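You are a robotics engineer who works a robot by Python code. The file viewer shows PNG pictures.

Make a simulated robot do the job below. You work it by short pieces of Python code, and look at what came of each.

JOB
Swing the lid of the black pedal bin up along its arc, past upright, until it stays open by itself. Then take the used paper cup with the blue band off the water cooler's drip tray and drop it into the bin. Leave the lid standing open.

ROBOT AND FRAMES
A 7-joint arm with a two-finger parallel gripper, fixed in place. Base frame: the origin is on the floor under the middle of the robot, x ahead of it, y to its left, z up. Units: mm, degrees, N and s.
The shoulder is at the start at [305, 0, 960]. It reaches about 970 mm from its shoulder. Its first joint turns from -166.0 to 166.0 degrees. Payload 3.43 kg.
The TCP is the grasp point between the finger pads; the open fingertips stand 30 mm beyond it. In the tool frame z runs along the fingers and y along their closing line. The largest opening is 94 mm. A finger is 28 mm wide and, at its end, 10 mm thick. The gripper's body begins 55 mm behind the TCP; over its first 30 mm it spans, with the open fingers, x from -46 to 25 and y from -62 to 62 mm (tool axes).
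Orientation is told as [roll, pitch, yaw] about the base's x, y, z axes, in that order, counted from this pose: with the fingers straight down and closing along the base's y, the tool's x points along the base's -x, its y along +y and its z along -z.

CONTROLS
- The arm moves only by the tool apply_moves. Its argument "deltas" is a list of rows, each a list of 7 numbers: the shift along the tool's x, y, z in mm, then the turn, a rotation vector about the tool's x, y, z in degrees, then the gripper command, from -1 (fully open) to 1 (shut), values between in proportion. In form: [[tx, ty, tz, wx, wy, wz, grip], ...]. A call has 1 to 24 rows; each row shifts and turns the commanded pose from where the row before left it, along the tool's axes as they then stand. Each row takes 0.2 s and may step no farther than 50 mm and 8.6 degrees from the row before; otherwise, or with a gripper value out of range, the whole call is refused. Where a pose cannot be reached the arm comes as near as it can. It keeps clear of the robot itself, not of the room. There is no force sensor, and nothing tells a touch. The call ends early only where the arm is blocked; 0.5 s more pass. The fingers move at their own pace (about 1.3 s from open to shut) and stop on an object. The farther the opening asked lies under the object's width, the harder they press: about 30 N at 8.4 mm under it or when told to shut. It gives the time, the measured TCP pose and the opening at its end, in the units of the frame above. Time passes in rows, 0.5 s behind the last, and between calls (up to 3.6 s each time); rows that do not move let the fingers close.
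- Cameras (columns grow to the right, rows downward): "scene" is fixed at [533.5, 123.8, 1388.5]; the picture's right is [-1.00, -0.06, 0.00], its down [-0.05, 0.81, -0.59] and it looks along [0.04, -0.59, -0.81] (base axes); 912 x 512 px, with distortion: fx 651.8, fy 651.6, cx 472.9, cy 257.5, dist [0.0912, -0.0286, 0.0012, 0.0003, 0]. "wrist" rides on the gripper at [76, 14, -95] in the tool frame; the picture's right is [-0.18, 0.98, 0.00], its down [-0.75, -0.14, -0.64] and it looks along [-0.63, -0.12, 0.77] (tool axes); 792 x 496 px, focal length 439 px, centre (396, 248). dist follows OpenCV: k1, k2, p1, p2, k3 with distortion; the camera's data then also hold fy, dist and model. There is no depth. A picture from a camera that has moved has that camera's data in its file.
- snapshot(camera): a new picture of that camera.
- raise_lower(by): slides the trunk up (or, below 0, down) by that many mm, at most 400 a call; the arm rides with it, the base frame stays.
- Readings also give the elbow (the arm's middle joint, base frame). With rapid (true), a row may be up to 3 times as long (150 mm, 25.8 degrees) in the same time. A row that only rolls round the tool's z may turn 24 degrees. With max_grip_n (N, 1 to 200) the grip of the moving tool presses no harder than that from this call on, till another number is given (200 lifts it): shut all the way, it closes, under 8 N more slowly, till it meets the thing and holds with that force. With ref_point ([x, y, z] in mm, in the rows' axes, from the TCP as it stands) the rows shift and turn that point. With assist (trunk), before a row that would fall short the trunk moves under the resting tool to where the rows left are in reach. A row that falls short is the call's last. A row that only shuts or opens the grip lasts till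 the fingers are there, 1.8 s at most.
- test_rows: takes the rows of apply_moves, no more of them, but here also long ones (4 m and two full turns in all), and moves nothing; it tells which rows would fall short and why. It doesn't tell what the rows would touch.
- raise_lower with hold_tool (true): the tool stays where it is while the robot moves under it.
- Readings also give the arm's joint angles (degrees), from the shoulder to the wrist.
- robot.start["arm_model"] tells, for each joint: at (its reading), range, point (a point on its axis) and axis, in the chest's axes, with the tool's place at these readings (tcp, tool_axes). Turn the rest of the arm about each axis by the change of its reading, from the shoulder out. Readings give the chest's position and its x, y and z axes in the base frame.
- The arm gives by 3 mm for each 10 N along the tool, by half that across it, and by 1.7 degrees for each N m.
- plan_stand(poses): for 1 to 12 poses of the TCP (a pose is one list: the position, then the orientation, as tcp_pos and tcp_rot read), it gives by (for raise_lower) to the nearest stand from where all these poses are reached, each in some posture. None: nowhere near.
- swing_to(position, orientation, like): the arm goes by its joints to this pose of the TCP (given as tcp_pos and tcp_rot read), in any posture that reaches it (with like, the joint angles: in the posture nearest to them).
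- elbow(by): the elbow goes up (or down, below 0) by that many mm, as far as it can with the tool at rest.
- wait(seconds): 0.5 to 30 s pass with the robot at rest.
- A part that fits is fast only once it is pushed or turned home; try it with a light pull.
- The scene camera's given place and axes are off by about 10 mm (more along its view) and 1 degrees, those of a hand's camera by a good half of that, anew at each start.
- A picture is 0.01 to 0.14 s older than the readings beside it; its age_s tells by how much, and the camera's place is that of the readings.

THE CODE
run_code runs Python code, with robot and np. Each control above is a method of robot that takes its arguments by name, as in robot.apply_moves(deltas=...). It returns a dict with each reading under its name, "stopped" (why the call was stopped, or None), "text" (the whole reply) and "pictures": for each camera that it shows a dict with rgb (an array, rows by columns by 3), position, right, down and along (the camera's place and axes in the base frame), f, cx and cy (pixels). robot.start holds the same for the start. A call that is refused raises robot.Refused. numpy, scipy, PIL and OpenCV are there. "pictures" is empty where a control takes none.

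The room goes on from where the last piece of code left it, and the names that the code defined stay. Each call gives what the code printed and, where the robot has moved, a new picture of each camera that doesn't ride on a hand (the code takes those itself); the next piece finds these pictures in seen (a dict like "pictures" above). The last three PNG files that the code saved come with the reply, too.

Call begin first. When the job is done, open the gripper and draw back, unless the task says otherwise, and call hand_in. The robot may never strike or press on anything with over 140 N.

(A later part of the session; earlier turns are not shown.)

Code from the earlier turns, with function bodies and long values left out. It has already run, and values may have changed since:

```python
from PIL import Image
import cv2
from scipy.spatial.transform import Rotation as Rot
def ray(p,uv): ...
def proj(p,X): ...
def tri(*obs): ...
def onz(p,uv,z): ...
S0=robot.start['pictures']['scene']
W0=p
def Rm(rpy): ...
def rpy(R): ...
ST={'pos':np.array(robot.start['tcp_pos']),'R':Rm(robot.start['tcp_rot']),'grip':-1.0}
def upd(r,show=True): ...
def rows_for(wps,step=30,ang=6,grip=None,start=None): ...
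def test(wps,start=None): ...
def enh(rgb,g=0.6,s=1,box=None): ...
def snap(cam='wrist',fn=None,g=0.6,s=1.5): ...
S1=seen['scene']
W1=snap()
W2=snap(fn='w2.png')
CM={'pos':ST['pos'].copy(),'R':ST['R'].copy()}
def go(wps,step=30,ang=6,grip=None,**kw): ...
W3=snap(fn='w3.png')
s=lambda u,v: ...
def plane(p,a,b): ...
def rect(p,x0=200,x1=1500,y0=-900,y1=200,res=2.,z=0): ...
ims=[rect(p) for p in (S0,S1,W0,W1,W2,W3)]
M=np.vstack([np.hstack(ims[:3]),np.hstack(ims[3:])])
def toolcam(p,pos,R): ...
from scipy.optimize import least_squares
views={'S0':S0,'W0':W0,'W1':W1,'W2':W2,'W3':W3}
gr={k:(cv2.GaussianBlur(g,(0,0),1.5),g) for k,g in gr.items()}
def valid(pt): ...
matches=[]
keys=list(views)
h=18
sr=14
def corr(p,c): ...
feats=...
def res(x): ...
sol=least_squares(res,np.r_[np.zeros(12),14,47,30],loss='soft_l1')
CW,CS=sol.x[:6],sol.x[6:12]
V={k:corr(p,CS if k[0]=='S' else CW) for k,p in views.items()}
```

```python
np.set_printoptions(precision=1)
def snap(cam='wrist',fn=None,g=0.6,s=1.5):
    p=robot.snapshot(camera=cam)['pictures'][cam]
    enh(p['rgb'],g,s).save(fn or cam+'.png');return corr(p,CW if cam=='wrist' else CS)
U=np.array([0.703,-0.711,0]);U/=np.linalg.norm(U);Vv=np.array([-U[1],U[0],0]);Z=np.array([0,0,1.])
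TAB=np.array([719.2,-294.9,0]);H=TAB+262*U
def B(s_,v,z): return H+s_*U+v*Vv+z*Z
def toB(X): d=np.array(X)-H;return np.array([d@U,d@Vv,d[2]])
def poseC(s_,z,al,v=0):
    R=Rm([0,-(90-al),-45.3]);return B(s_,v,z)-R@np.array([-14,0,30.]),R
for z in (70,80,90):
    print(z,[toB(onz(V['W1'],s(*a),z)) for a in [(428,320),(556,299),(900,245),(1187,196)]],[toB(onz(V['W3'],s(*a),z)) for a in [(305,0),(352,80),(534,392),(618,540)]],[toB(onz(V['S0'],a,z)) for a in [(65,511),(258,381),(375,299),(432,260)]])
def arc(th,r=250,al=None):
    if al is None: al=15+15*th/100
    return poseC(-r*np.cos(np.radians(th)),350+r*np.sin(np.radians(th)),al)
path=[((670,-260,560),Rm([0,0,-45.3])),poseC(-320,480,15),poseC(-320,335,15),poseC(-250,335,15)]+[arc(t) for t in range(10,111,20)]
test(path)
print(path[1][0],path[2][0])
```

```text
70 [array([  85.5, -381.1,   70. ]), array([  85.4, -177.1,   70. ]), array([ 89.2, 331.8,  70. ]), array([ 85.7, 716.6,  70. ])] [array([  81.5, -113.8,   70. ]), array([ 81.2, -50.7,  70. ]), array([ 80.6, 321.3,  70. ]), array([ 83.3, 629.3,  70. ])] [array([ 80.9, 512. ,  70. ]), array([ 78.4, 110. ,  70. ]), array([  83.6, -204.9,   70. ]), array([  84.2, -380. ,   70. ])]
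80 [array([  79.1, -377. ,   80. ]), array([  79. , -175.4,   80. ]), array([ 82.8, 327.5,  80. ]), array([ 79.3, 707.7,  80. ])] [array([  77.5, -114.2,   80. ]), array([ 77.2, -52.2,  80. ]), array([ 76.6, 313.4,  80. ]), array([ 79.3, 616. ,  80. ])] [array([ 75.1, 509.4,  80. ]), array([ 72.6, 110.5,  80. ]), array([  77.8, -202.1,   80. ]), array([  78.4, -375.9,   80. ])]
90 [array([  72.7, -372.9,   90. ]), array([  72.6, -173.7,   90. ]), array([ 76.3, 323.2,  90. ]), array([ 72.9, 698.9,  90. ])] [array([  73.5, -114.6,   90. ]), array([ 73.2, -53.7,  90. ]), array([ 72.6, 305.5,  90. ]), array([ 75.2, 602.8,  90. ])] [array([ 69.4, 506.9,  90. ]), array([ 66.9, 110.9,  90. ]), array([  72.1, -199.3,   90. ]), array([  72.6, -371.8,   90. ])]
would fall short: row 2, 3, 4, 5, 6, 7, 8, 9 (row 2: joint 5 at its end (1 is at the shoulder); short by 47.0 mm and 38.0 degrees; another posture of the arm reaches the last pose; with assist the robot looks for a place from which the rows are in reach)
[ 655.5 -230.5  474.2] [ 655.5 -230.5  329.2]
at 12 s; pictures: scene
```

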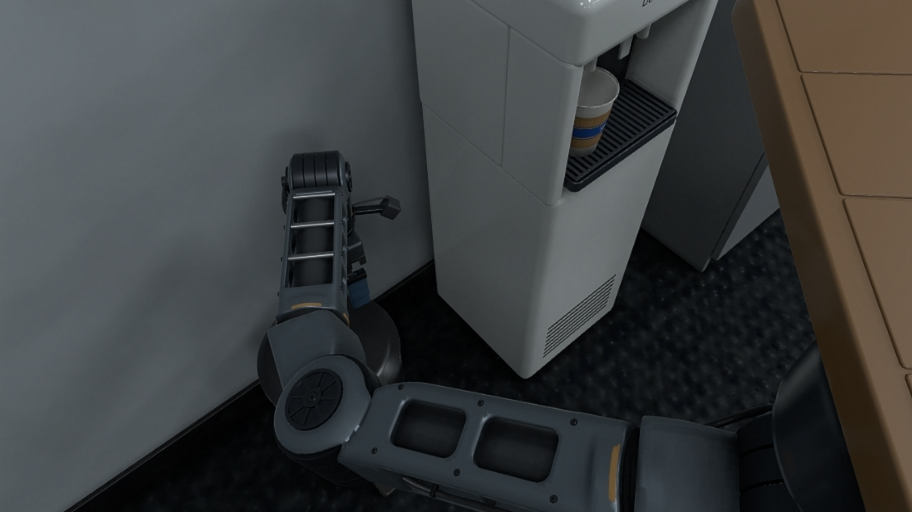

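```python
AM=robot.start['arm_model'];Q0=np.array(AM['at']);RG=np.array(AM['range']);PT=np.array(AM['point']);AX=np.array(AM['axis']);AX/=np.linalg.norm(AX,axis=1)[:,None]
CH=np.array(robot.start['chest position']);CA=np.array(robot.start['chest axes']).T
def fk(q,dz=0,full=False):
    R=np.eye(3);t=np.zeros(3);pts=[];axs=[]
    for i in range(7):
        pts.append(R@PT[i]+t);axs.append(R@AX[i])
        Ri=Rot.from_rotvec(AX[i]*np.radians(q[i]-Q0[i])).as_matrix()
        t=t+R@(PT[i]-Ri@PT[i]);R=R@Ri
    c=CH+[0,0,dz]
    p=c+CA@(R@np.array(AM['tcp'])+t);Rt=CA@R@np.array(AM['tool_axes']).T
    if full: return p,Rt,np.array([c+CA@x for x in pts]),np.array([CA@a for a in axs])
    return p,Rt
print(fk(ST['r']['joint angles']),ST['pos'],ST['r']['chest position'])
def ik(p,R,q,dz=0,it=60):
    q=np.array(q,float)
    for _ in range(it):
        pp,RR,pts,axs=fk(q,dz,True)
        e=np.r_[(p-pp)/300,Rot.from_matrix(R@RR.T).as_rotvec()]
        if np.linalg.norm(e)<1e-3: return q,True
        J=np.vstack([np.cross(axs,pp-pts).T/300,axs.T])
        dq=J.T@np.linalg.solve(J@J.T+1e-3*np.eye(6),e)
        dq*=min(1,0.4/np.abs(dq).max())
        q=np.clip(q+np.degrees(dq),RG[:,0],RG[:,1])
    return q,False
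def margin(q): return np.minimum(q-RG[:,0],RG[:,1]-q).min()
rng=np.random.default_rng(0)
def search(path,n=60,dz=0,top=12):
    out=[]
    for k in range(n):
        q,ok=ik(*path[0],rng.uniform(RG[:,0],RG[:,1])*0.8,dz)
        if not ok: continue
        qs=[q]
        for w in path[1:]:
            q,ok=ik(*w,q,dz)
            if not ok: break
            qs.append(q)
        if ok: out.append((min(margin(x) for x in qs),qs))
    out.sort(key=lambda x:-x[0])
    for m,qs in out[:top]: print(round(m),qs[0],qs[-1],'elbow',fk(qs[0],dz,True)[2][3],fk(qs[-1],dz,True)[2][3])
    return out
pth=[poseC(-320,480,15),poseC(-320,400,15),poseC(-320,335,15),poseC(-250,335,15)]+[arc(t) for t in range(10,111,10)]
o=search(pth,100)
```

```text
(array([ 769.5, -440.6,  560.9]), array([[-0.8, -0.6,  0. ],
       [-0.6,  0.8,  0. ],
       [-0. ,  0. , -1. ]])) [ 770.9 -440.   557.8] [306.6, -0.2, 957.8]
35 [ 21.5 -23.8   0.8 112.3 -57.9 -26.4  61.6] [ 33.5  39.9   7.9  59.9 -11.4 -41.2   7.3] elbow [186.6  45.3 575.7] [ 542.  -164.2  675.4]
35 [ 47.7 -25.2 -14.5 112.3 -45.5 -16.8  41.1] [ 41.4  39.8  -7.6  59.9  -8.5 -42.2  15.6] elbow [220.1 107.3 579.3] [ 524.3 -187.2  675.3]
35 [ 64.2 -27.7 -23.2 112.3 -22.3 -11.9  12.2] [ 57.6  45.  -42.4  59.9  -1.2 -43.4  35.5] elbow [251.3 145.8 586.6] [ 490.8 -244.3  695.2]
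35 [ 68.4 -28.6 -25.2 112.3 -12.3 -11.2   0.6] [ 63.1  49.9 -58.1  59.9   2.8 -43.3  45.9] elbow [261.  155.7 589.3] [ 479.9 -272.4  716. ]
35 [ 61.4 -27.2 -21.8 112.3 -27.8 -12.6  18.7] [ 53.7  42.9 -33.3  59.9  -3.3 -43.2  29.9] elbow [245.3 139.3 585. ] [ 498.6 -228.5  686.9]
35 [ 65.7 -28.  -23.9 112.3 -18.8 -11.6   8.1] [ 59.7  46.5 -48.   59.9   0.2 -43.4  39. ] elbow [254.8 149.4 587.5] [ 486.4 -254.3  701.6]
35 [ 108.1  -43.   -36.4  112.3 -121.6   27.6   89.9] [ 40.4  39.8  -5.7  59.9  -8.9 -42.1  14.6] elbow [405.3 231.6 644.1] [ 526.5 -184.3  675.1]
35 [ 103.9  -41.   -36.1  112.3 -123.7   24.4   94.6] [ 40.8  39.8  -6.5  59.9  -8.7 -42.2  15. ] elbow [385.3 227.1 635.3] [ 525.6 -185.5  675.2]
35 [ 25.  -23.8  -1.3 112.3 -56.9 -25.2  59.5] [ 35.4  39.7   4.1  59.9 -10.7 -41.5   9.3] elbow [190.2  53.6 575.7] [ 537.6 -169.7  674.9]
35 [ 26.1 -23.8  -1.9 112.3 -56.6 -24.7  58.9] [ 36.   39.7   3.1  59.9 -10.5 -41.6   9.9] elbow [191.4  56.3 575.7] [ 536.3 -171.3  674.8]
35 [ 37.7 -24.3  -8.8 112.3 -52.2 -20.5  50.9] [ 37.8  39.7  -0.6  59.9  -9.8 -41.8  11.8] elbow [205.3  83.7 576.9] [ 532.2 -176.6  674.7]
35 [ 69.8 -28.9 -25.8 112.3  -8.5 -11.   -3.8] [ 64.4  51.6 -62.5  59.9   3.9 -43.2  49. ] elbow [264.6 159.  590.3] [ 477.6 -280.4  723.5]
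at 12 s; pictures: none, as the robot has not moved
```

```python
def follow(path,q,dz=0,show=True):
    qs=[]
    for w in path:
        q,ok=ik(*w,q,dz);qs.append(q)
        if show: print(ok,q,round(margin(q)),fk(q,dz,True)[2][3])
    return qs
for m,qs in o[12:]:
    print(round(m),qs[0],qs[-1],'elbow',fk(qs[0],0,True)[2][3],fk(qs[-1],0,True)[2][3])
```

```text
35 [ 59.7 -26.8 -20.9 112.3 -30.9 -13.   22.4] [ 51.4  42.  -28.1  59.9  -4.4 -43.1  26.9] elbow [241.7 135.2 584.1] [ 503.5 -219.8  683.3]
35 [-27.6 -29.8  27.4 112.3 -60.6 -48.1  82.4] [ 12.   49.8  57.8  60.  -19.7 -35.6 -24.3] elbow [162.9 -95.6 593. ] [ 612.1 -100.   715.5]
35 [ 12.9 -24.    5.9 112.3 -59.4 -29.8  65.8] [ 28.8  40.5  17.4  59.9 -13.1 -40.5   2. ] elbow [178.8  24.  576.2] [ 553.7 -150.7  677.9]
35 [ 43.3 -24.7 -12.  112.3 -48.9 -18.4  45.8] [ 40.4  39.8  -5.7  59.9  -8.9 -42.1  14.6] elbow [213.3  96.9 578.1] [ 526.5 -184.3  675.1]
35 [ 61.1 -27.1 -21.6 112.3 -28.4 -12.6  19.4] [ 53.3  42.7 -32.3  59.9  -3.5 -43.2  29.3] elbow [244.6 138.6 584.8] [ 499.5 -226.8  686.2]
35 [ 52.9 -25.8 -17.4 112.3 -40.5 -15.1  34.3] [ 43.8  40.1 -12.4  59.9  -7.6 -42.5  18.2] elbow [228.8 119.5 581.1] [ 519.2 -194.6  676.3]
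35 [ 57.1 -26.4 -19.6 112.3 -35.  -13.8  27.3] [ 48.1  41.  -21.2  59.9  -5.9 -42.9  23. ] elbow [236.7 129.3 582.9] [ 510.2 -208.5  679.5]
35 [ 61.7 -27.2 -22.  112.3 -27.3 -12.5  18. ] [ 54.1  43.1 -34.2  59.9  -3.1 -43.3  30.5] elbow [246.  140.1 585.2] [ 497.8 -230.1  687.7]
35 [  4.2 -24.6  11.  112.4 -60.3 -33.2  69.5] [ 24.1  41.8  27.1  59.9 -14.8 -39.6  -3.6] elbow [172.1   1.6 577.7] [ 566.4 -137.4  682.7]
32 [  94.4  -36.7  -34.4  112.3 -132.1   17.9  108.5] [ 38.7  39.7  -2.3  59.9  -9.5 -41.9  12.8] elbow [343.5 212.1 617.9] [ 530.2 -179.2  674.8]
30 [  92.9  -36.2  -34.1  112.3 -133.9   17.1  111.1] [ 39.3  39.7  -3.6  59.9  -9.3 -42.   13.4] elbow [337.8 209.5 615.7] [ 528.8 -181.1  674.9]
28 [  91.5  -35.6  -33.7  112.4 -135.9   16.3  113.8] [ 39.9  39.7  -4.8  59.9  -9.1 -42.1  14.1] elbow [332.5 206.9 613.7] [ 527.5 -182.9  675. ]
8 [-84.3 -55.   34.7 112.3 -43.8 -87.9 114.2] [-113.9  -75.4   70.    60.    17.2  -37.9   90.1] elbow [ 296.2 -313.2  702.8] [ 495.2 -339.3  845.3]
3 [-92.  -59.4  32.7 112.3 -38.8 -93.6 120.7] [-115.9  -79.7   61.6   60.    19.1  -36.3   98.4] elbow [ 337.8 -329.9  726.5] [ 507.6 -339.5  869.6]
2 [-64.8  46.8 143.5 112.4  60.5 -33.6 -97.1] [  7.3  69.   98.1  59.9 -21.7 -27.4 -64.2] elbow [442.3 235.4 661.4] [671.2 -86.6 810.1]
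1 [ -55.4   52.   144.3  112.4   61.1  -42.2 -104.9] [  8.   72.6 104.7  59.9 -20.7 -25.9 -72.8] elbow [493.3 231.4 687.1] [677.4 -91.7 829.7]
at 12 s; pictures: none, as the robot has not moved
```

```python
def poseC(s_,z,al,v=0,yaw=-45.3):
    R=Rm([0,-(90-al),yaw]);return B(s_,v,z)-R@np.array([-14,0,30.]),R
def arc(th,r=250,al=35,yaw=-45.3):
    return poseC(-r*np.cos(np.radians(th)),350+r*np.sin(np.radians(th)),al,0,yaw)
for yaw in (-45.3,-20,0):
  for al in (20,30,40):
    path=[((690,-300,560),Rm([0,0,yaw])),poseC(-320,480,al,0,yaw),poseC(-320,330,al,0,yaw),poseC(-250,330,al,0,yaw)]+[arc(t,250,al,yaw) for t in range(10,111,20)]
    print(yaw,al,end=' ');test(path)
```

```text
-45.3 20 would fall short: row 2, 3, 4, 5, 6, 7, 8, 9, 10 (row 2: joint 5 at its end (1 is at the shoulder); short by 52.0 mm and 32.0 degrees; another posture of the arm reaches the last pose; with assist the robot looks for a place from which the rows are in reach)
-45.3 30 would fall short: row 2, 3, 4, 5, 6, 7, 8, 9, 10 (row 2: joint 5 at its end (1 is at the shoulder); short by 42.0 mm and 22.0 degrees; another posture of the arm reaches the last pose; with assist the robot looks for a place from which the rows are in reach)
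-45.3 40 would fall short: row 2, 3, 4, 5, 6, 7 (row 2: joint 5 at its end (1 is at the shoulder); short by 28.0 mm and 13.0 degrees; another posture of the arm reaches the last pose; with assist the robot looks for a place from which the rows are in reach)
-20 20 would fall short: row 2, 3, 4, 5, 6, 7, 8 (row 2: joint 3, 5 at its end (1 is at the shoulder); short by 43.0 mm and 27.0 degrees; another posture of the arm reaches the last pose; with assist the robot looks for a place from which the rows are in reach)
-20 30 would fall short: row 2, 3, 4, 5, 6, 7 (row 2: joint 3, 5 at its end (1 is at the shoulder); short by 32.0 mm and 18.0 degrees; another posture of the arm reaches the last pose; with assist the robot looks for a place from which the rows are in reach)
-20 40 would fall short: row 2, 3, 4, 5, 6 (row 2: joint 3, 5 at its end (1 is at the shoulder); short by 20.0 mm and 9.0 degrees; another posture of the arm reaches the last pose; with assist the robot looks for a place from which the rows are in reach)
0 20 would fall short: row 2, 3, 4, 5 (row 2: joint 3, 5 at its end (1 is at the shoulder); short by 5.0 mm and 3.0 degrees; another posture of the arm reaches the last pose; with assist the robot looks for a place from which the rows are in reach)
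0 30 would fall short: row 3, 4 (row 3: joint 3, 5 at its end (1 is at the shoulder); short by 99.0 mm and 0.0 degrees; another posture of the arm reaches the last pose; with assist the robot looks for a place from which the rows are in reach)
0 40 would fall short: row 3 (row 3: joint 3, 5 at its end (1 is at the shoulder); short by 13.0 mm and 1.0 degrees; another posture of the arm reaches the last pose; with assist the robot looks for a place from which the rows are in reach)
at 12 s; pictures: scene
```

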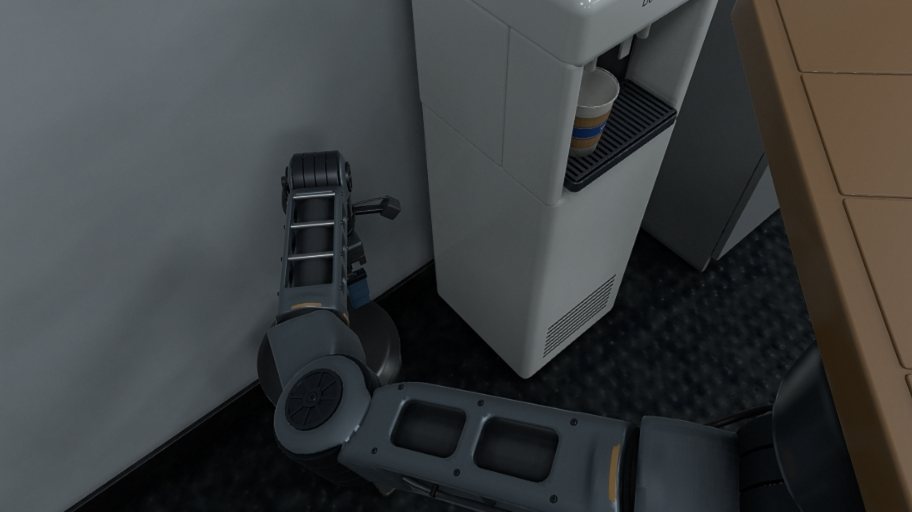

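```python
def ikq(p,R,q,qref,dz=0,w=np.array([.2,.2,1,.2,.3,.2,.1])):
    def f(x):
        pp,RR=fk(x,dz)
        return np.r_[(p-pp),300*Rot.from_matrix(R@RR.T).as_rotvec(),0.03*w*(x-qref)]
    r=least_squares(f,np.clip(q,RG[:,0]+.1,RG[:,1]-.1),bounds=(RG[:,0],RG[:,1]))
    return r.x,np.linalg.norm(r.fun[:6])
qref=np.array([-20,50,100,80,20,-40,-80.])
for al in (20,):
    q=qref.copy()
    for w_ in [poseC(-270,500,al),poseC(-300,420,al),poseC(-300,330,al),poseC(-250,330,al)]+[arc(t,250,al) for t in range(10,111,20)]:
        q,e=ikq(*w_,q,qref);P=fk(q,0,True)[2];print(round(e,1),q,round(margin(q)),P[3],P[5])
```

```text
0.0 [-61.   42.6 132.8 113.7  33.7 -32.7 -71.3] 14 [453.  206.8 645.6] [ 554.9 -128.9  567.2]
0.0 [-63.   41.3 140.5 102.9  56.7 -28.9 -93.6] 7 [437.7 204.5 637.4] [ 533.8 -107.5  487.2]
0.0 [ -56.1   36.2  140.4   84.3   80.6  -29.5 -120.6] 7 [445.2 162.5 617.2] [ 533.8 -107.6  397.2]
0.0 [ -52.1   30.4  129.3   78.8   81.7  -22.3 -117.7] 18 [441.  124.7 600. ] [ 568.9 -143.1  397.2]
0.0 [-60.6  31.5 130.3  92.2  55.4 -19.9 -87. ] 17 [423.9 149.2 603.3] [ 571.6 -145.8  460.6]
0.0 [-56.9  33.6 123.1 103.4  27.5 -26.4 -60.4] 24 [444.5 153.  612.5] [ 592.5 -166.9  542.2]
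0.0 [-45.   32.2 107.  105.9  10.2 -33.  -44.1] 40 [476.8 117.7 613.1] [ 631.7 -206.6  608.7]
0.0 [-23.9  49.2 100.9  99.2  11.6 -38.5 -66.7] 46 [595.1  85.8 691.3] [ 684.6 -260.1  652.2]
0.0 [ -9.   60.7  99.9  84.1  10.2 -35.  -81.4] 47 [654.8  15.4 756.9] [ 744.7 -320.9  667.2]
0.0 [  6.5  65.3  99.6  59.3  13.2 -24.2 -94.7] 47 [661.8 -80.3 785.9] [ 804.8 -381.7  652.2]
at 12 s; pictures: none, as the robot has not moved
```

```python
go([((700,-260,680),Rm([0,0,0]))],grip=1)
qa=np.array(ST['r']['joint angles'])
tgt=poseC(-230,620,25)
qb,e=ikq(*tgt,qref,qref);print(tgt[0],rpy(tgt[1]),qb,e)
for t in np.linspace(0,1,9):
    p_,R_,P,_=fk(qa+(qb-qa)*t,0,True);print(p_,toB(p_),P[3])
```

```text
t 13.8 pos [699.7, -259.9, 676.5] rot [0.0, -0.2, 0.2] open 0.1 q [-20.3, 74.7, 89.9, 114.8, 104.2, 96.4, 86.1] elbow [684.7, 96.5, 852.7] stopped None
[ 718.4 -294.1  620. ] [  0.  -65.  -45.3] [-52.3  41.4 112.5 126.8   0.2 -50.6 -42.6] 0.002820604739353381
[ 699.  -260.8  679.4] [-300.5    9.6  679.4] [683.1  97.2 853.6]
[ 632.8 -299.1  664.2] [-319.7  -64.4  664.2] [666.8 119.5 823.8]
[ 586.  -337.2  685.9] [-325.6 -124.4  685.9] [647.2 139.  794.9]
[ 574.7 -366.9  727.1] [-312.4 -153.4  727.1] [624.8 155.3 766.9]
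[ 600.3 -381.3  763.8] [-284.2 -145.3  763.8] [600.  168.  740.2]
[ 649.8 -377.   774.8] [-252.4 -107.1  774.8] [573.6 176.9 714.7]
[ 700.2 -356.5  749.7] [-231.6  -56.8  749.7] [545.9 181.7 690.7]
[ 728.2 -326.3  692.6] [-233.4  -15.7  692.6] [517.8 182.2 668.3]
[ 718.4 -294.1  620. ] [-263.1   -0.   620. ] [489.7 178.6 647.7]
at 14 s; pictures: scene
```

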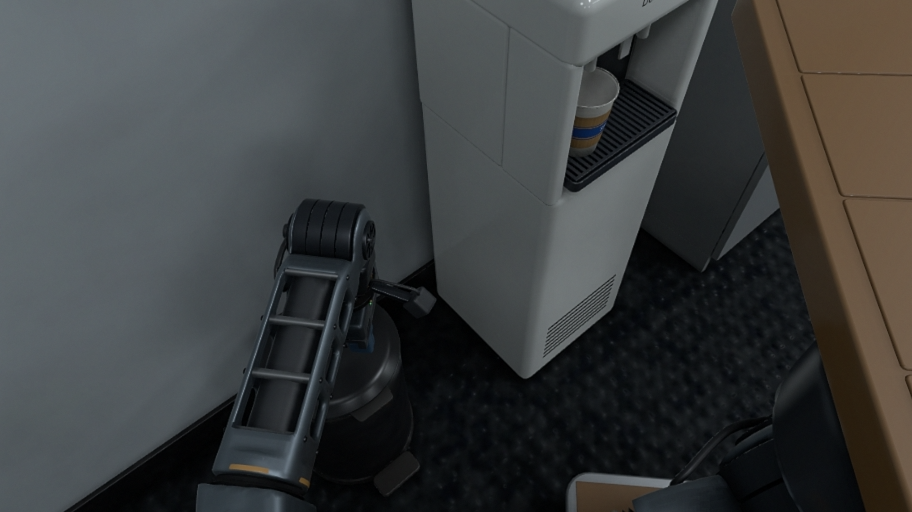

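```python
def swing(pose,like):
    r=robot.swing_to(position=[float(x) for x in pose[0]],orientation=[float(x) for x in rpy(pose[1])],like=[float(x) for x in like]);upd(r)
    CM['pos']=np.array(pose[0],float);CM['R']=pose[1];return r
r=swing(tgt,qb);print(r['text'])
al=25
path=[poseC(-290,480,al),poseC(-300,330,al),poseC(-250,330,al)]+[arc(t,250,al) for t in range(10,111,20)]
test(path)
W4=snap()
```

```text
t 17.9 pos [717.8, -292.6, 620.0] rot [0.1, -65.1, -45.4] open 0.1 q [-53.0, 40.3, 112.3, 127.1, -0.3, -50.7, -40.9] elbow [483.4, 175.1, 643.5] stopped None
time_s: 17.9
tcp_pos: [717.8, -292.6, 620.0]
tcp_rot: [0.1, -65.1, -45.4]
opening: 0.1
joint angles: [-53.0, 40.3, 112.3, 127.1, -0.3, -50.7, -40.9]
elbow: [483.4, 175.1, 643.5]
trunk travel left (down, up): [-75.0, 415.0]
chest position: [305.8, -0.5, 958.8]
chest axes: [[1.0, 0.0, -0.0014], [0.0, 1.0, -0.0002], [0.0014, 0.0002, 1.0]]
every row is in reach
at 18 s; pictures: scene, wrist.png
```

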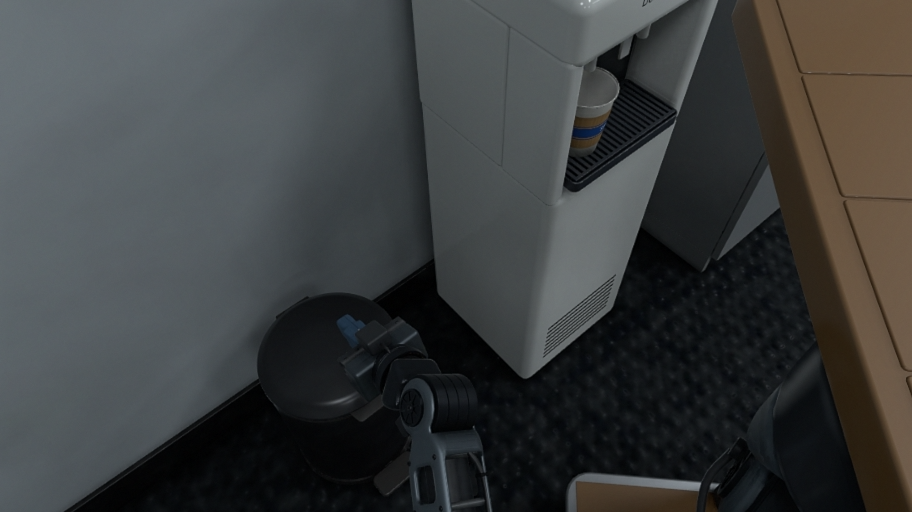

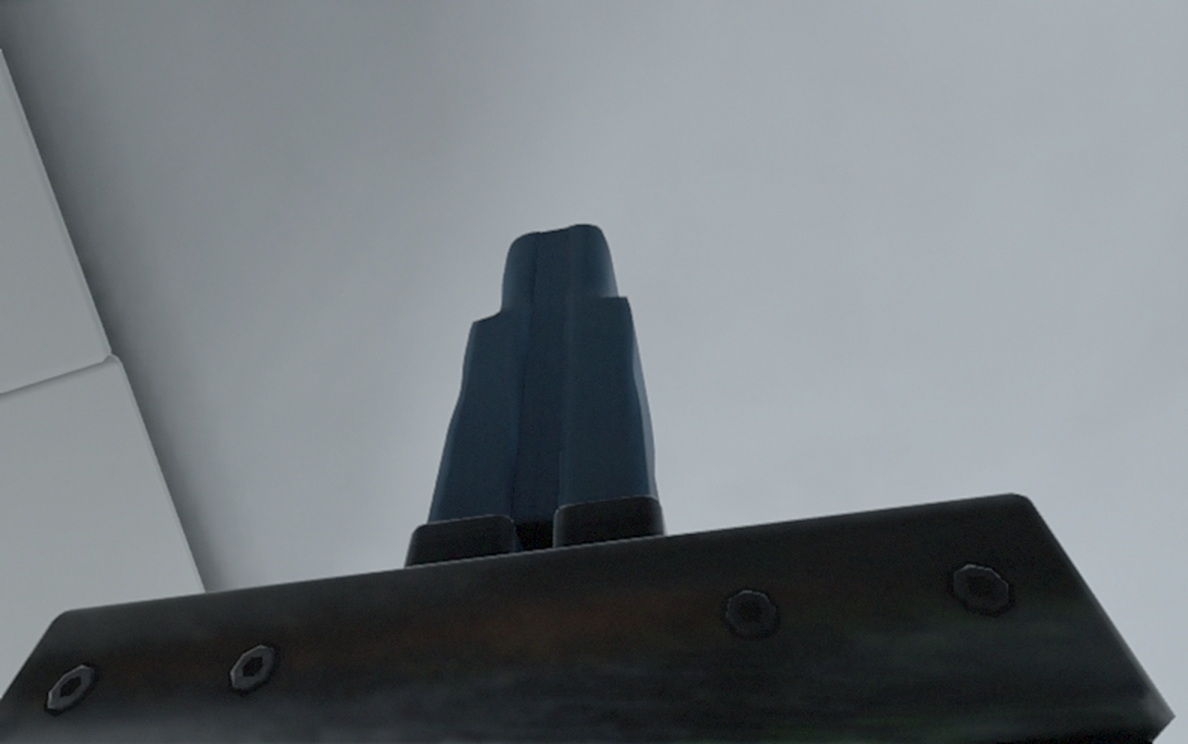

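```python
go([poseC(-295,480,al),poseC(-305,330,al)],step=25)
upd(robot.wait(seconds=0.5))
def Cnow(): return toB(ST['pos']+ST['R']@np.array([-14,0,30.]))
print(Cnow())
W5=snap(g=0.45)
print(proj(W5,[[694.84,-318.87,355.36],[743.58,-270.86,354.74],[709.29,-340.07,353.68],[763.5,-285.63,355.71]])*1.5)
```

```text
t 21.0 pos [666.2, -239.3, 328.4] rot [0.0, -65.3, -45.4] open 0.1 q [-91.9, 23.7, 145.0, 88.5, 33.3, -6.2, -49.5] elbow [322.3, 135.1, 581.8] stopped None
t 21.5 pos [666.2, -239.4, 328.9] rot [-0.2, -65.1, -45.3] open 0.1 q [-91.6, 23.9, 144.9, 88.7, 33.1, -6.4, -49.5] elbow [321.7, 133.5, 576.8] stopped None
[-305.6    1.2  329. ]
[[498.1 407.2]
 [719.7 370.5]
 [499.2 382. ]
 [722.8 352.7]]
at 22 s; pictures: scene, wrist.png
```

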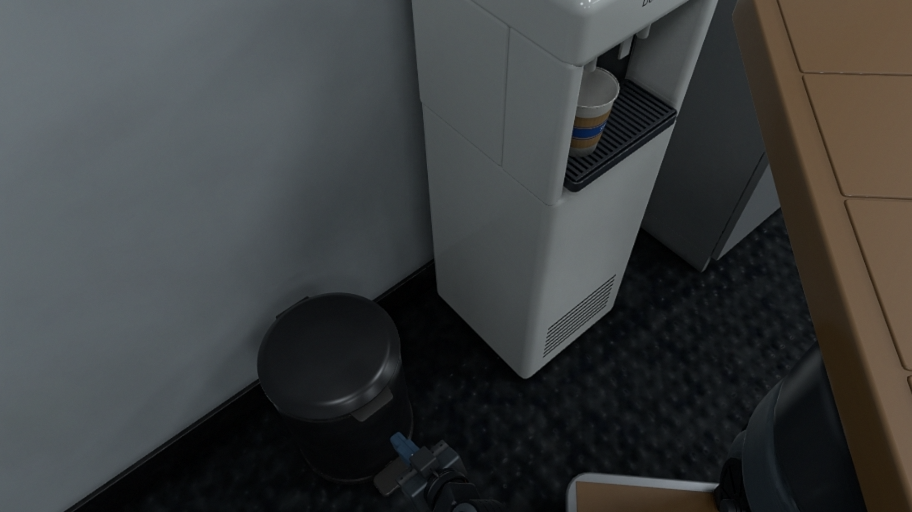

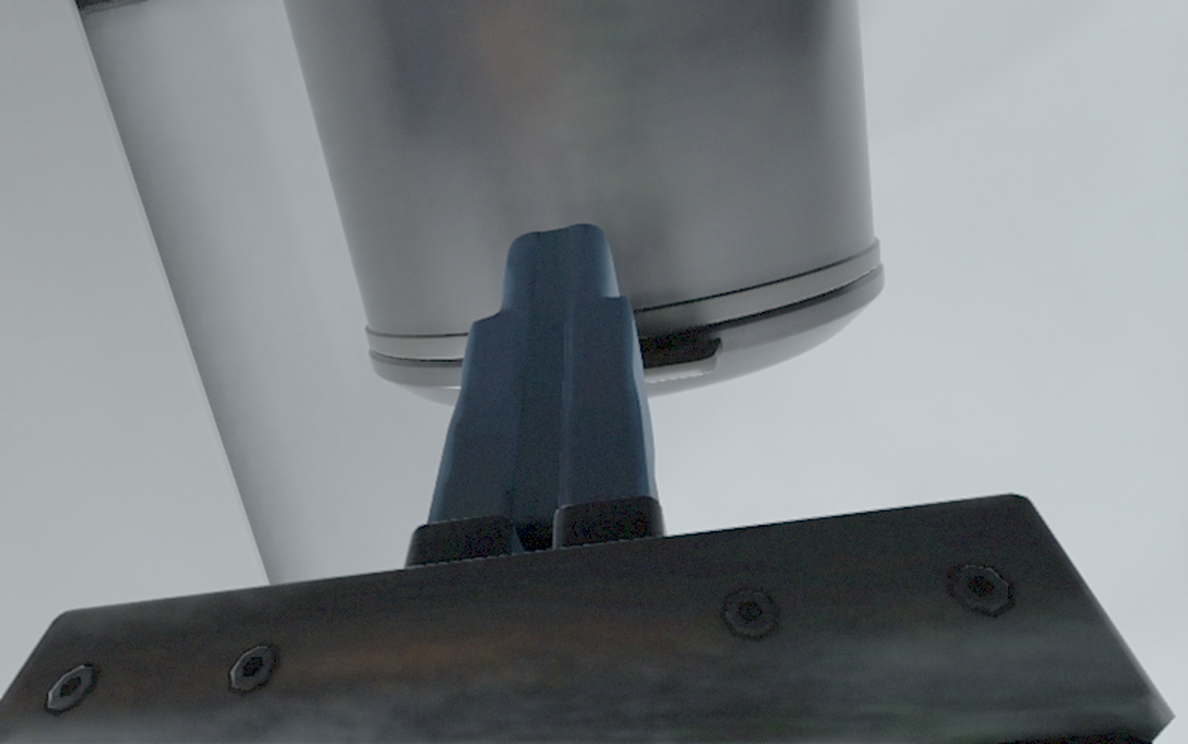

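```python
go([poseC(-251,331,al)],step=12)
upd(robot.wait(seconds=0.5));print(Cnow())
W6=snap(g=0.45,fn='a.png')
go([poseC(-251,346,al)]+[arc(t,250,al) for t in (2,5,8,11,14,17,20)],step=14)
print(Cnow())
W7=snap(g=0.45)
```

```text
t 23.1 pos [704.0, -279.2, 329.3] rot [-0.2, -65.1, -45.3] open 0.1 q [-75.4, 19.7, 130.5, 82.9, 29.1, -7.7, -47.1] elbow [359.7, 102.6, 568.2] stopped None
t 23.6 pos [704.0, -279.1, 329.3] rot [-0.2, -65.1, -45.3] open 0.1 q [-75.5, 19.7, 130.5, 82.9, 29.1, -7.7, -47.1] elbow [359.7, 102.6, 568.2] stopped None
[-250.8    0.2  329.4]
t 25.8 pos [715.4, -289.5, 434.5] rot [-0.2, -65.0, -45.3] open 0.1 q [-64.3, 29.8, 126.5, 101.9, 17.1, -25.3, -45.8] elbow [411.4, 148.9, 595.5] stopped None
[-235.4    1.   434.5]
at 26 s; pictures: scene, a.png, wrist.png
```

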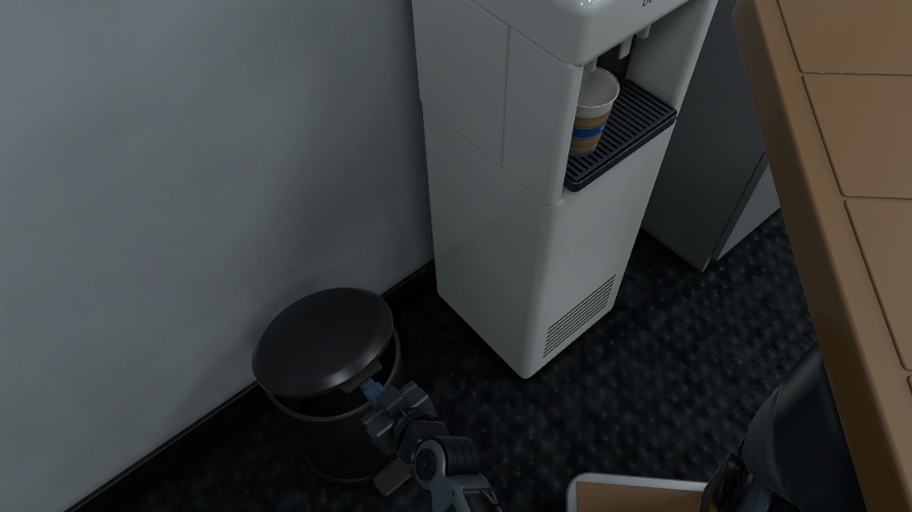

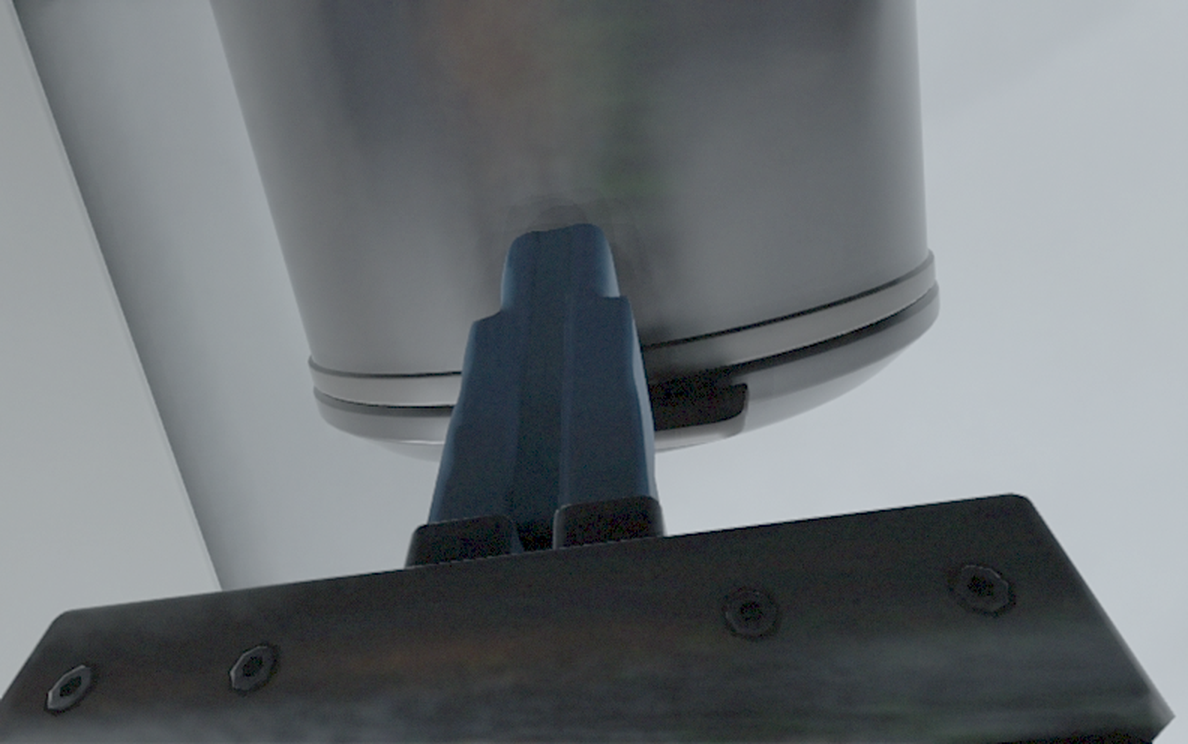

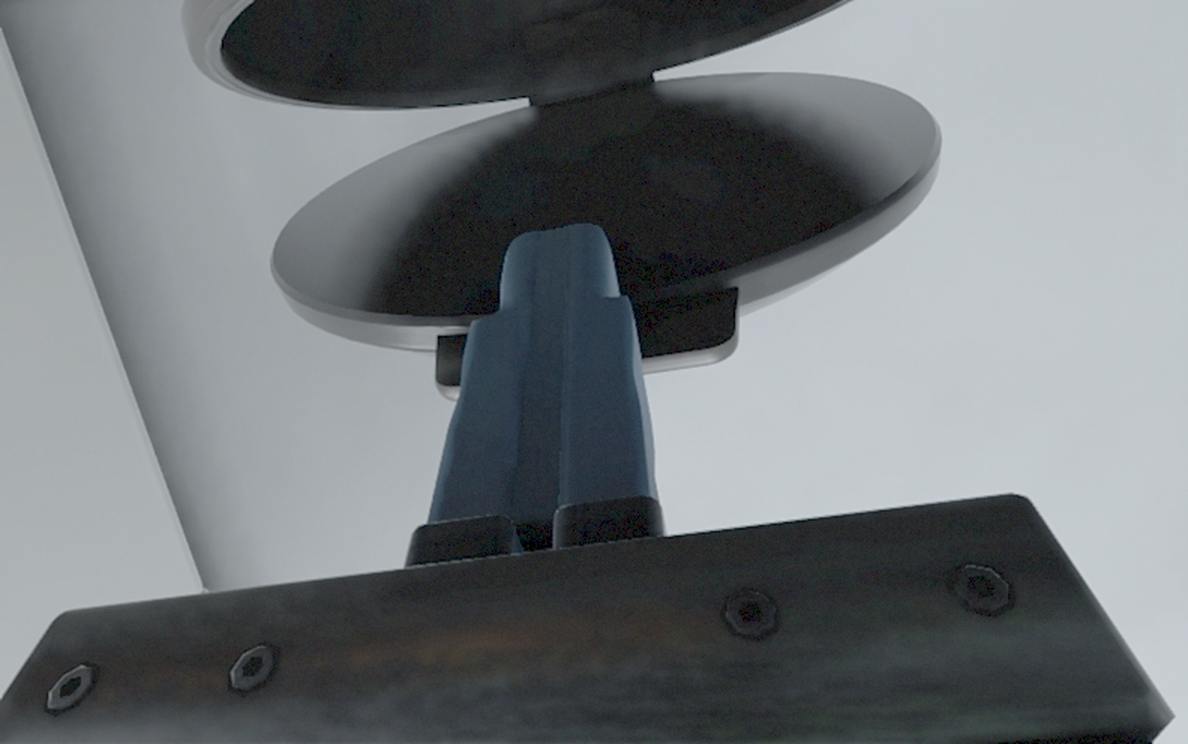

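```python
go([arc(t,250-2*(t-20)/35,al) for t in np.linspace(23,55,11)],step=16)
print(Cnow())
W8=snap(g=0.45)
```

```text
t 28.4 pos [781.2, -357.3, 552.4] rot [-0.2, -65.0, -45.3] open 0.1 q [-36.7, 36.3, 101.0, 106.1, 2.2, -40.5, -42.3] elbow [514.1, 107.3, 630.7] stopped None
[-140.9    0.1  552.4]
at 28 s; pictures: scene, wrist.png
```

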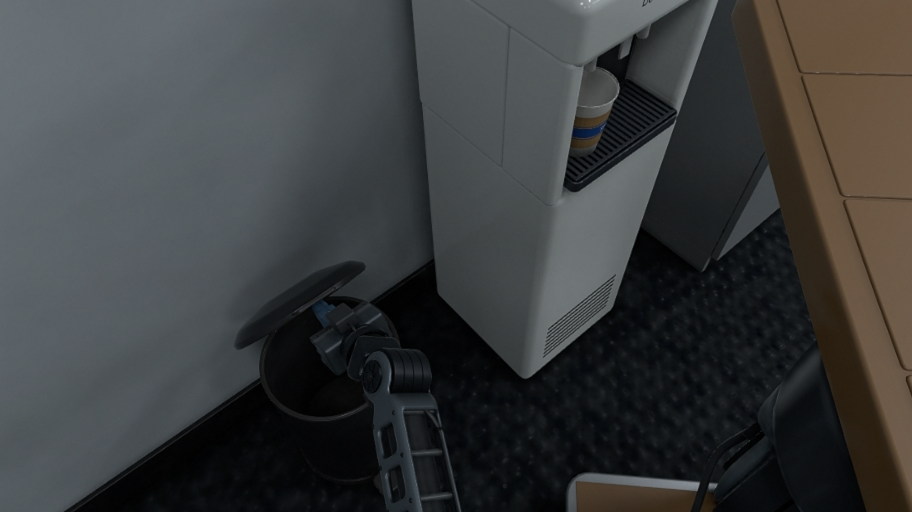

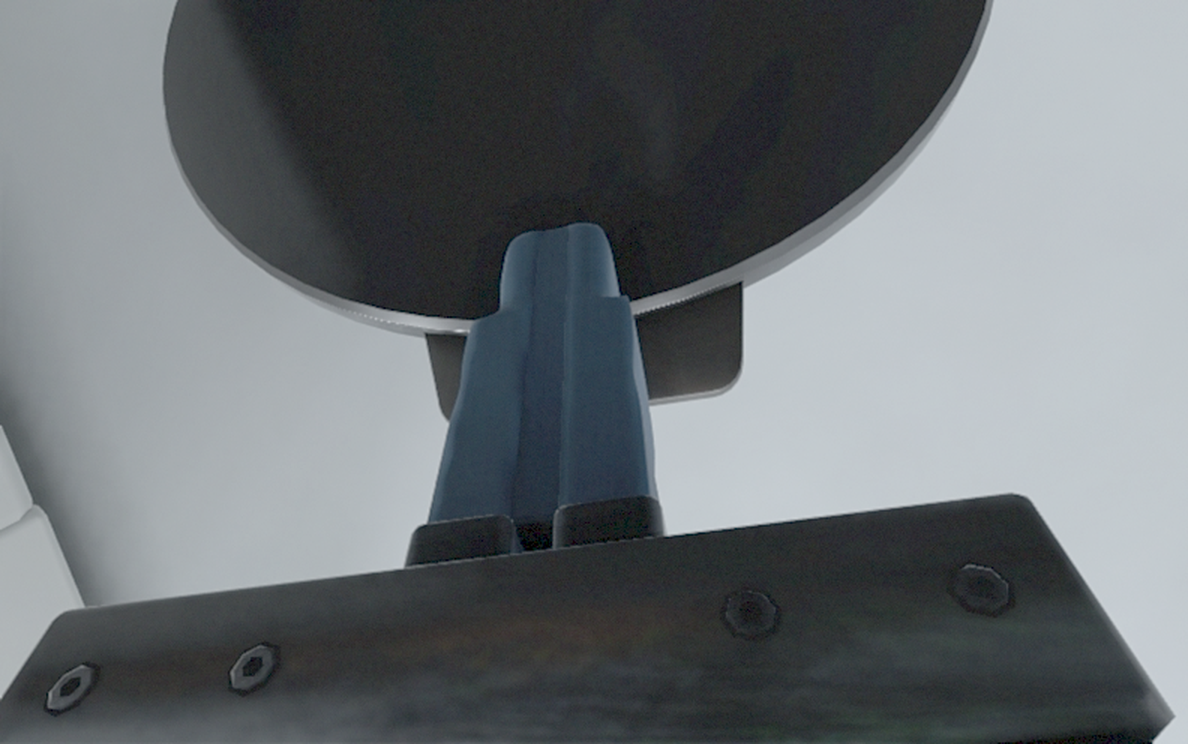

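```python
go([arc(t,248,al) for t in np.linspace(58,85,10)],step=16)
print(Cnow())
W9=snap(g=0.45)
```

```text
t 30.8 pos [865.8, -442.1, 597.9] rot [-0.2, -65.1, -45.3] open 0.1 q [-12.2, 46.7, 83.9, 89.5, -4.9, -39.6, -46.9] elbow [600.2, 25.7, 685.5] stopped None
[-21.1   0.7 598. ]
at 31 s; pictures: scene, wrist.png
```

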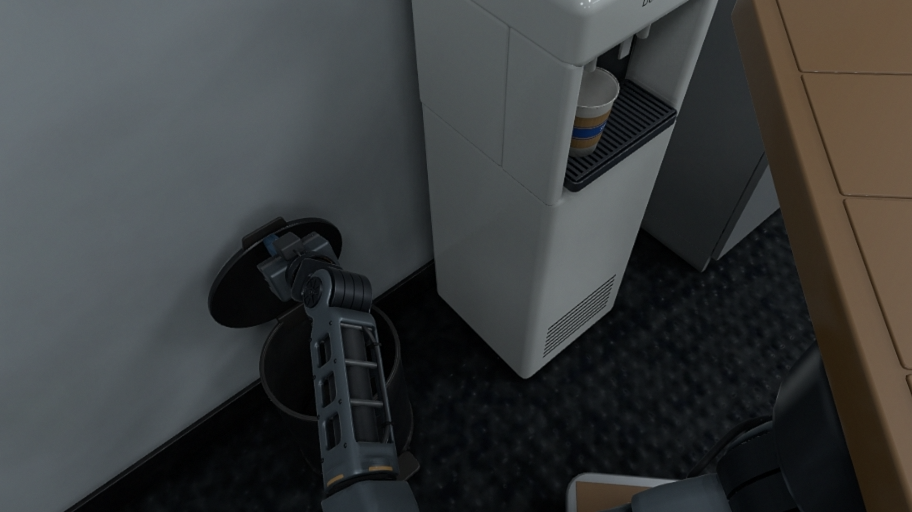

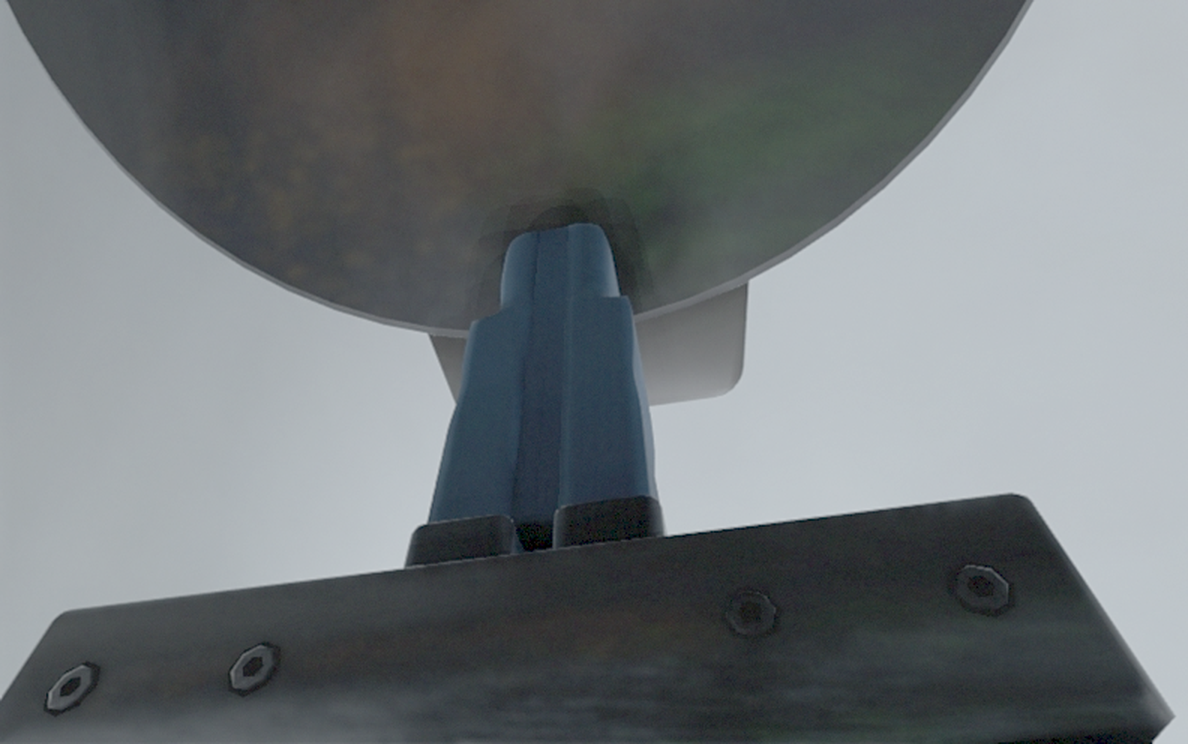

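```python
go([arc(t,248,al) for t in np.linspace(86.5,95,7)],step=16)
upd(robot.wait(seconds=1.5))
print(Cnow())
W10=snap(g=0.45)
```

```text
t 32.7 pos [894.5, -471.8, 597.6] rot [-0.2, -65.1, -45.3] open 0.1 q [-4.9, 49.8, 80.0, 79.9, -6.7, -35.8, -47.6] elbow [618.2, -11.4, 708.0] stopped None
t 34.2 pos [895.0, -473.7, 596.5] rot [-0.2, -65.1, -45.3] open 0.1 q [-4.8, 49.8, 80.0, 79.8, -6.6, -35.7, -47.6] elbow [618.2, -11.4, 708.0] stopped None
[ 21.9  -0.8 596.6]
at 34 s; pictures: scene, wrist.png
```

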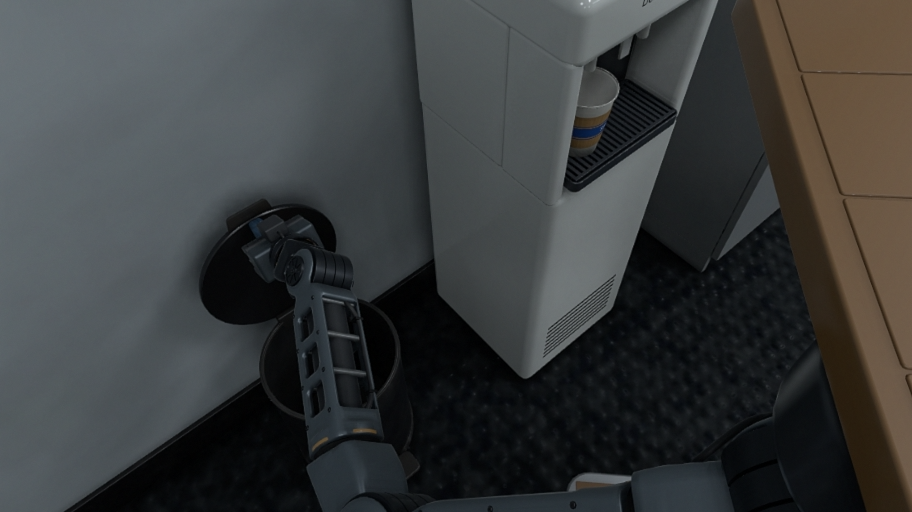

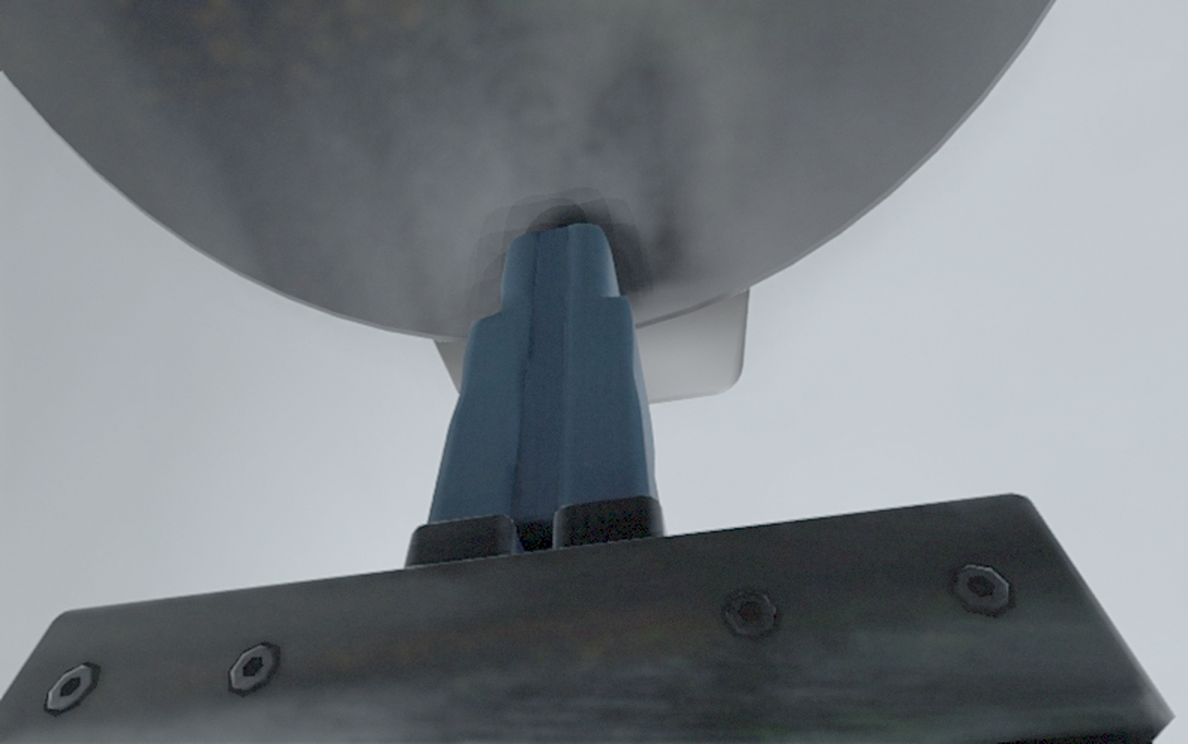

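```python
Sa=seen['scene']
go([arc(t,248,al) for t in np.linspace(96,99,4)],step=16)
upd(robot.wait(seconds=1.5))
print(Cnow())
W11=snap(g=0.45)
Sb=robot.snapshot(camera='scene')['pictures']['scene']
box=(180,180,440,510)
Image.fromarray(np.hstack([np.array(enh(x['rgb'],0.5,2.4,box)) for x in (S0,Sa,Sb)])).save('a.png')
```

```text
t 35.4 pos [906.6, -483.3, 594.9] rot [-0.1, -65.2, -45.3] open 0.1 q [-2.2, 50.9, 78.8, 75.8, -7.2, -33.9, -47.8] elbow [622.2, -24.9, 710.8] stopped None
t 36.9 pos [906.6, -483.4, 594.9] rot [-0.1, -65.2, -45.3] open 0.1 q [-2.2, 50.9, 78.7, 75.8, -7.2, -33.9, -47.8] elbow [622.0, -26.6, 713.6] stopped None
[ 36.9   0.7 595. ]
at 37 s; pictures: scene, wrist.png, a.png
```

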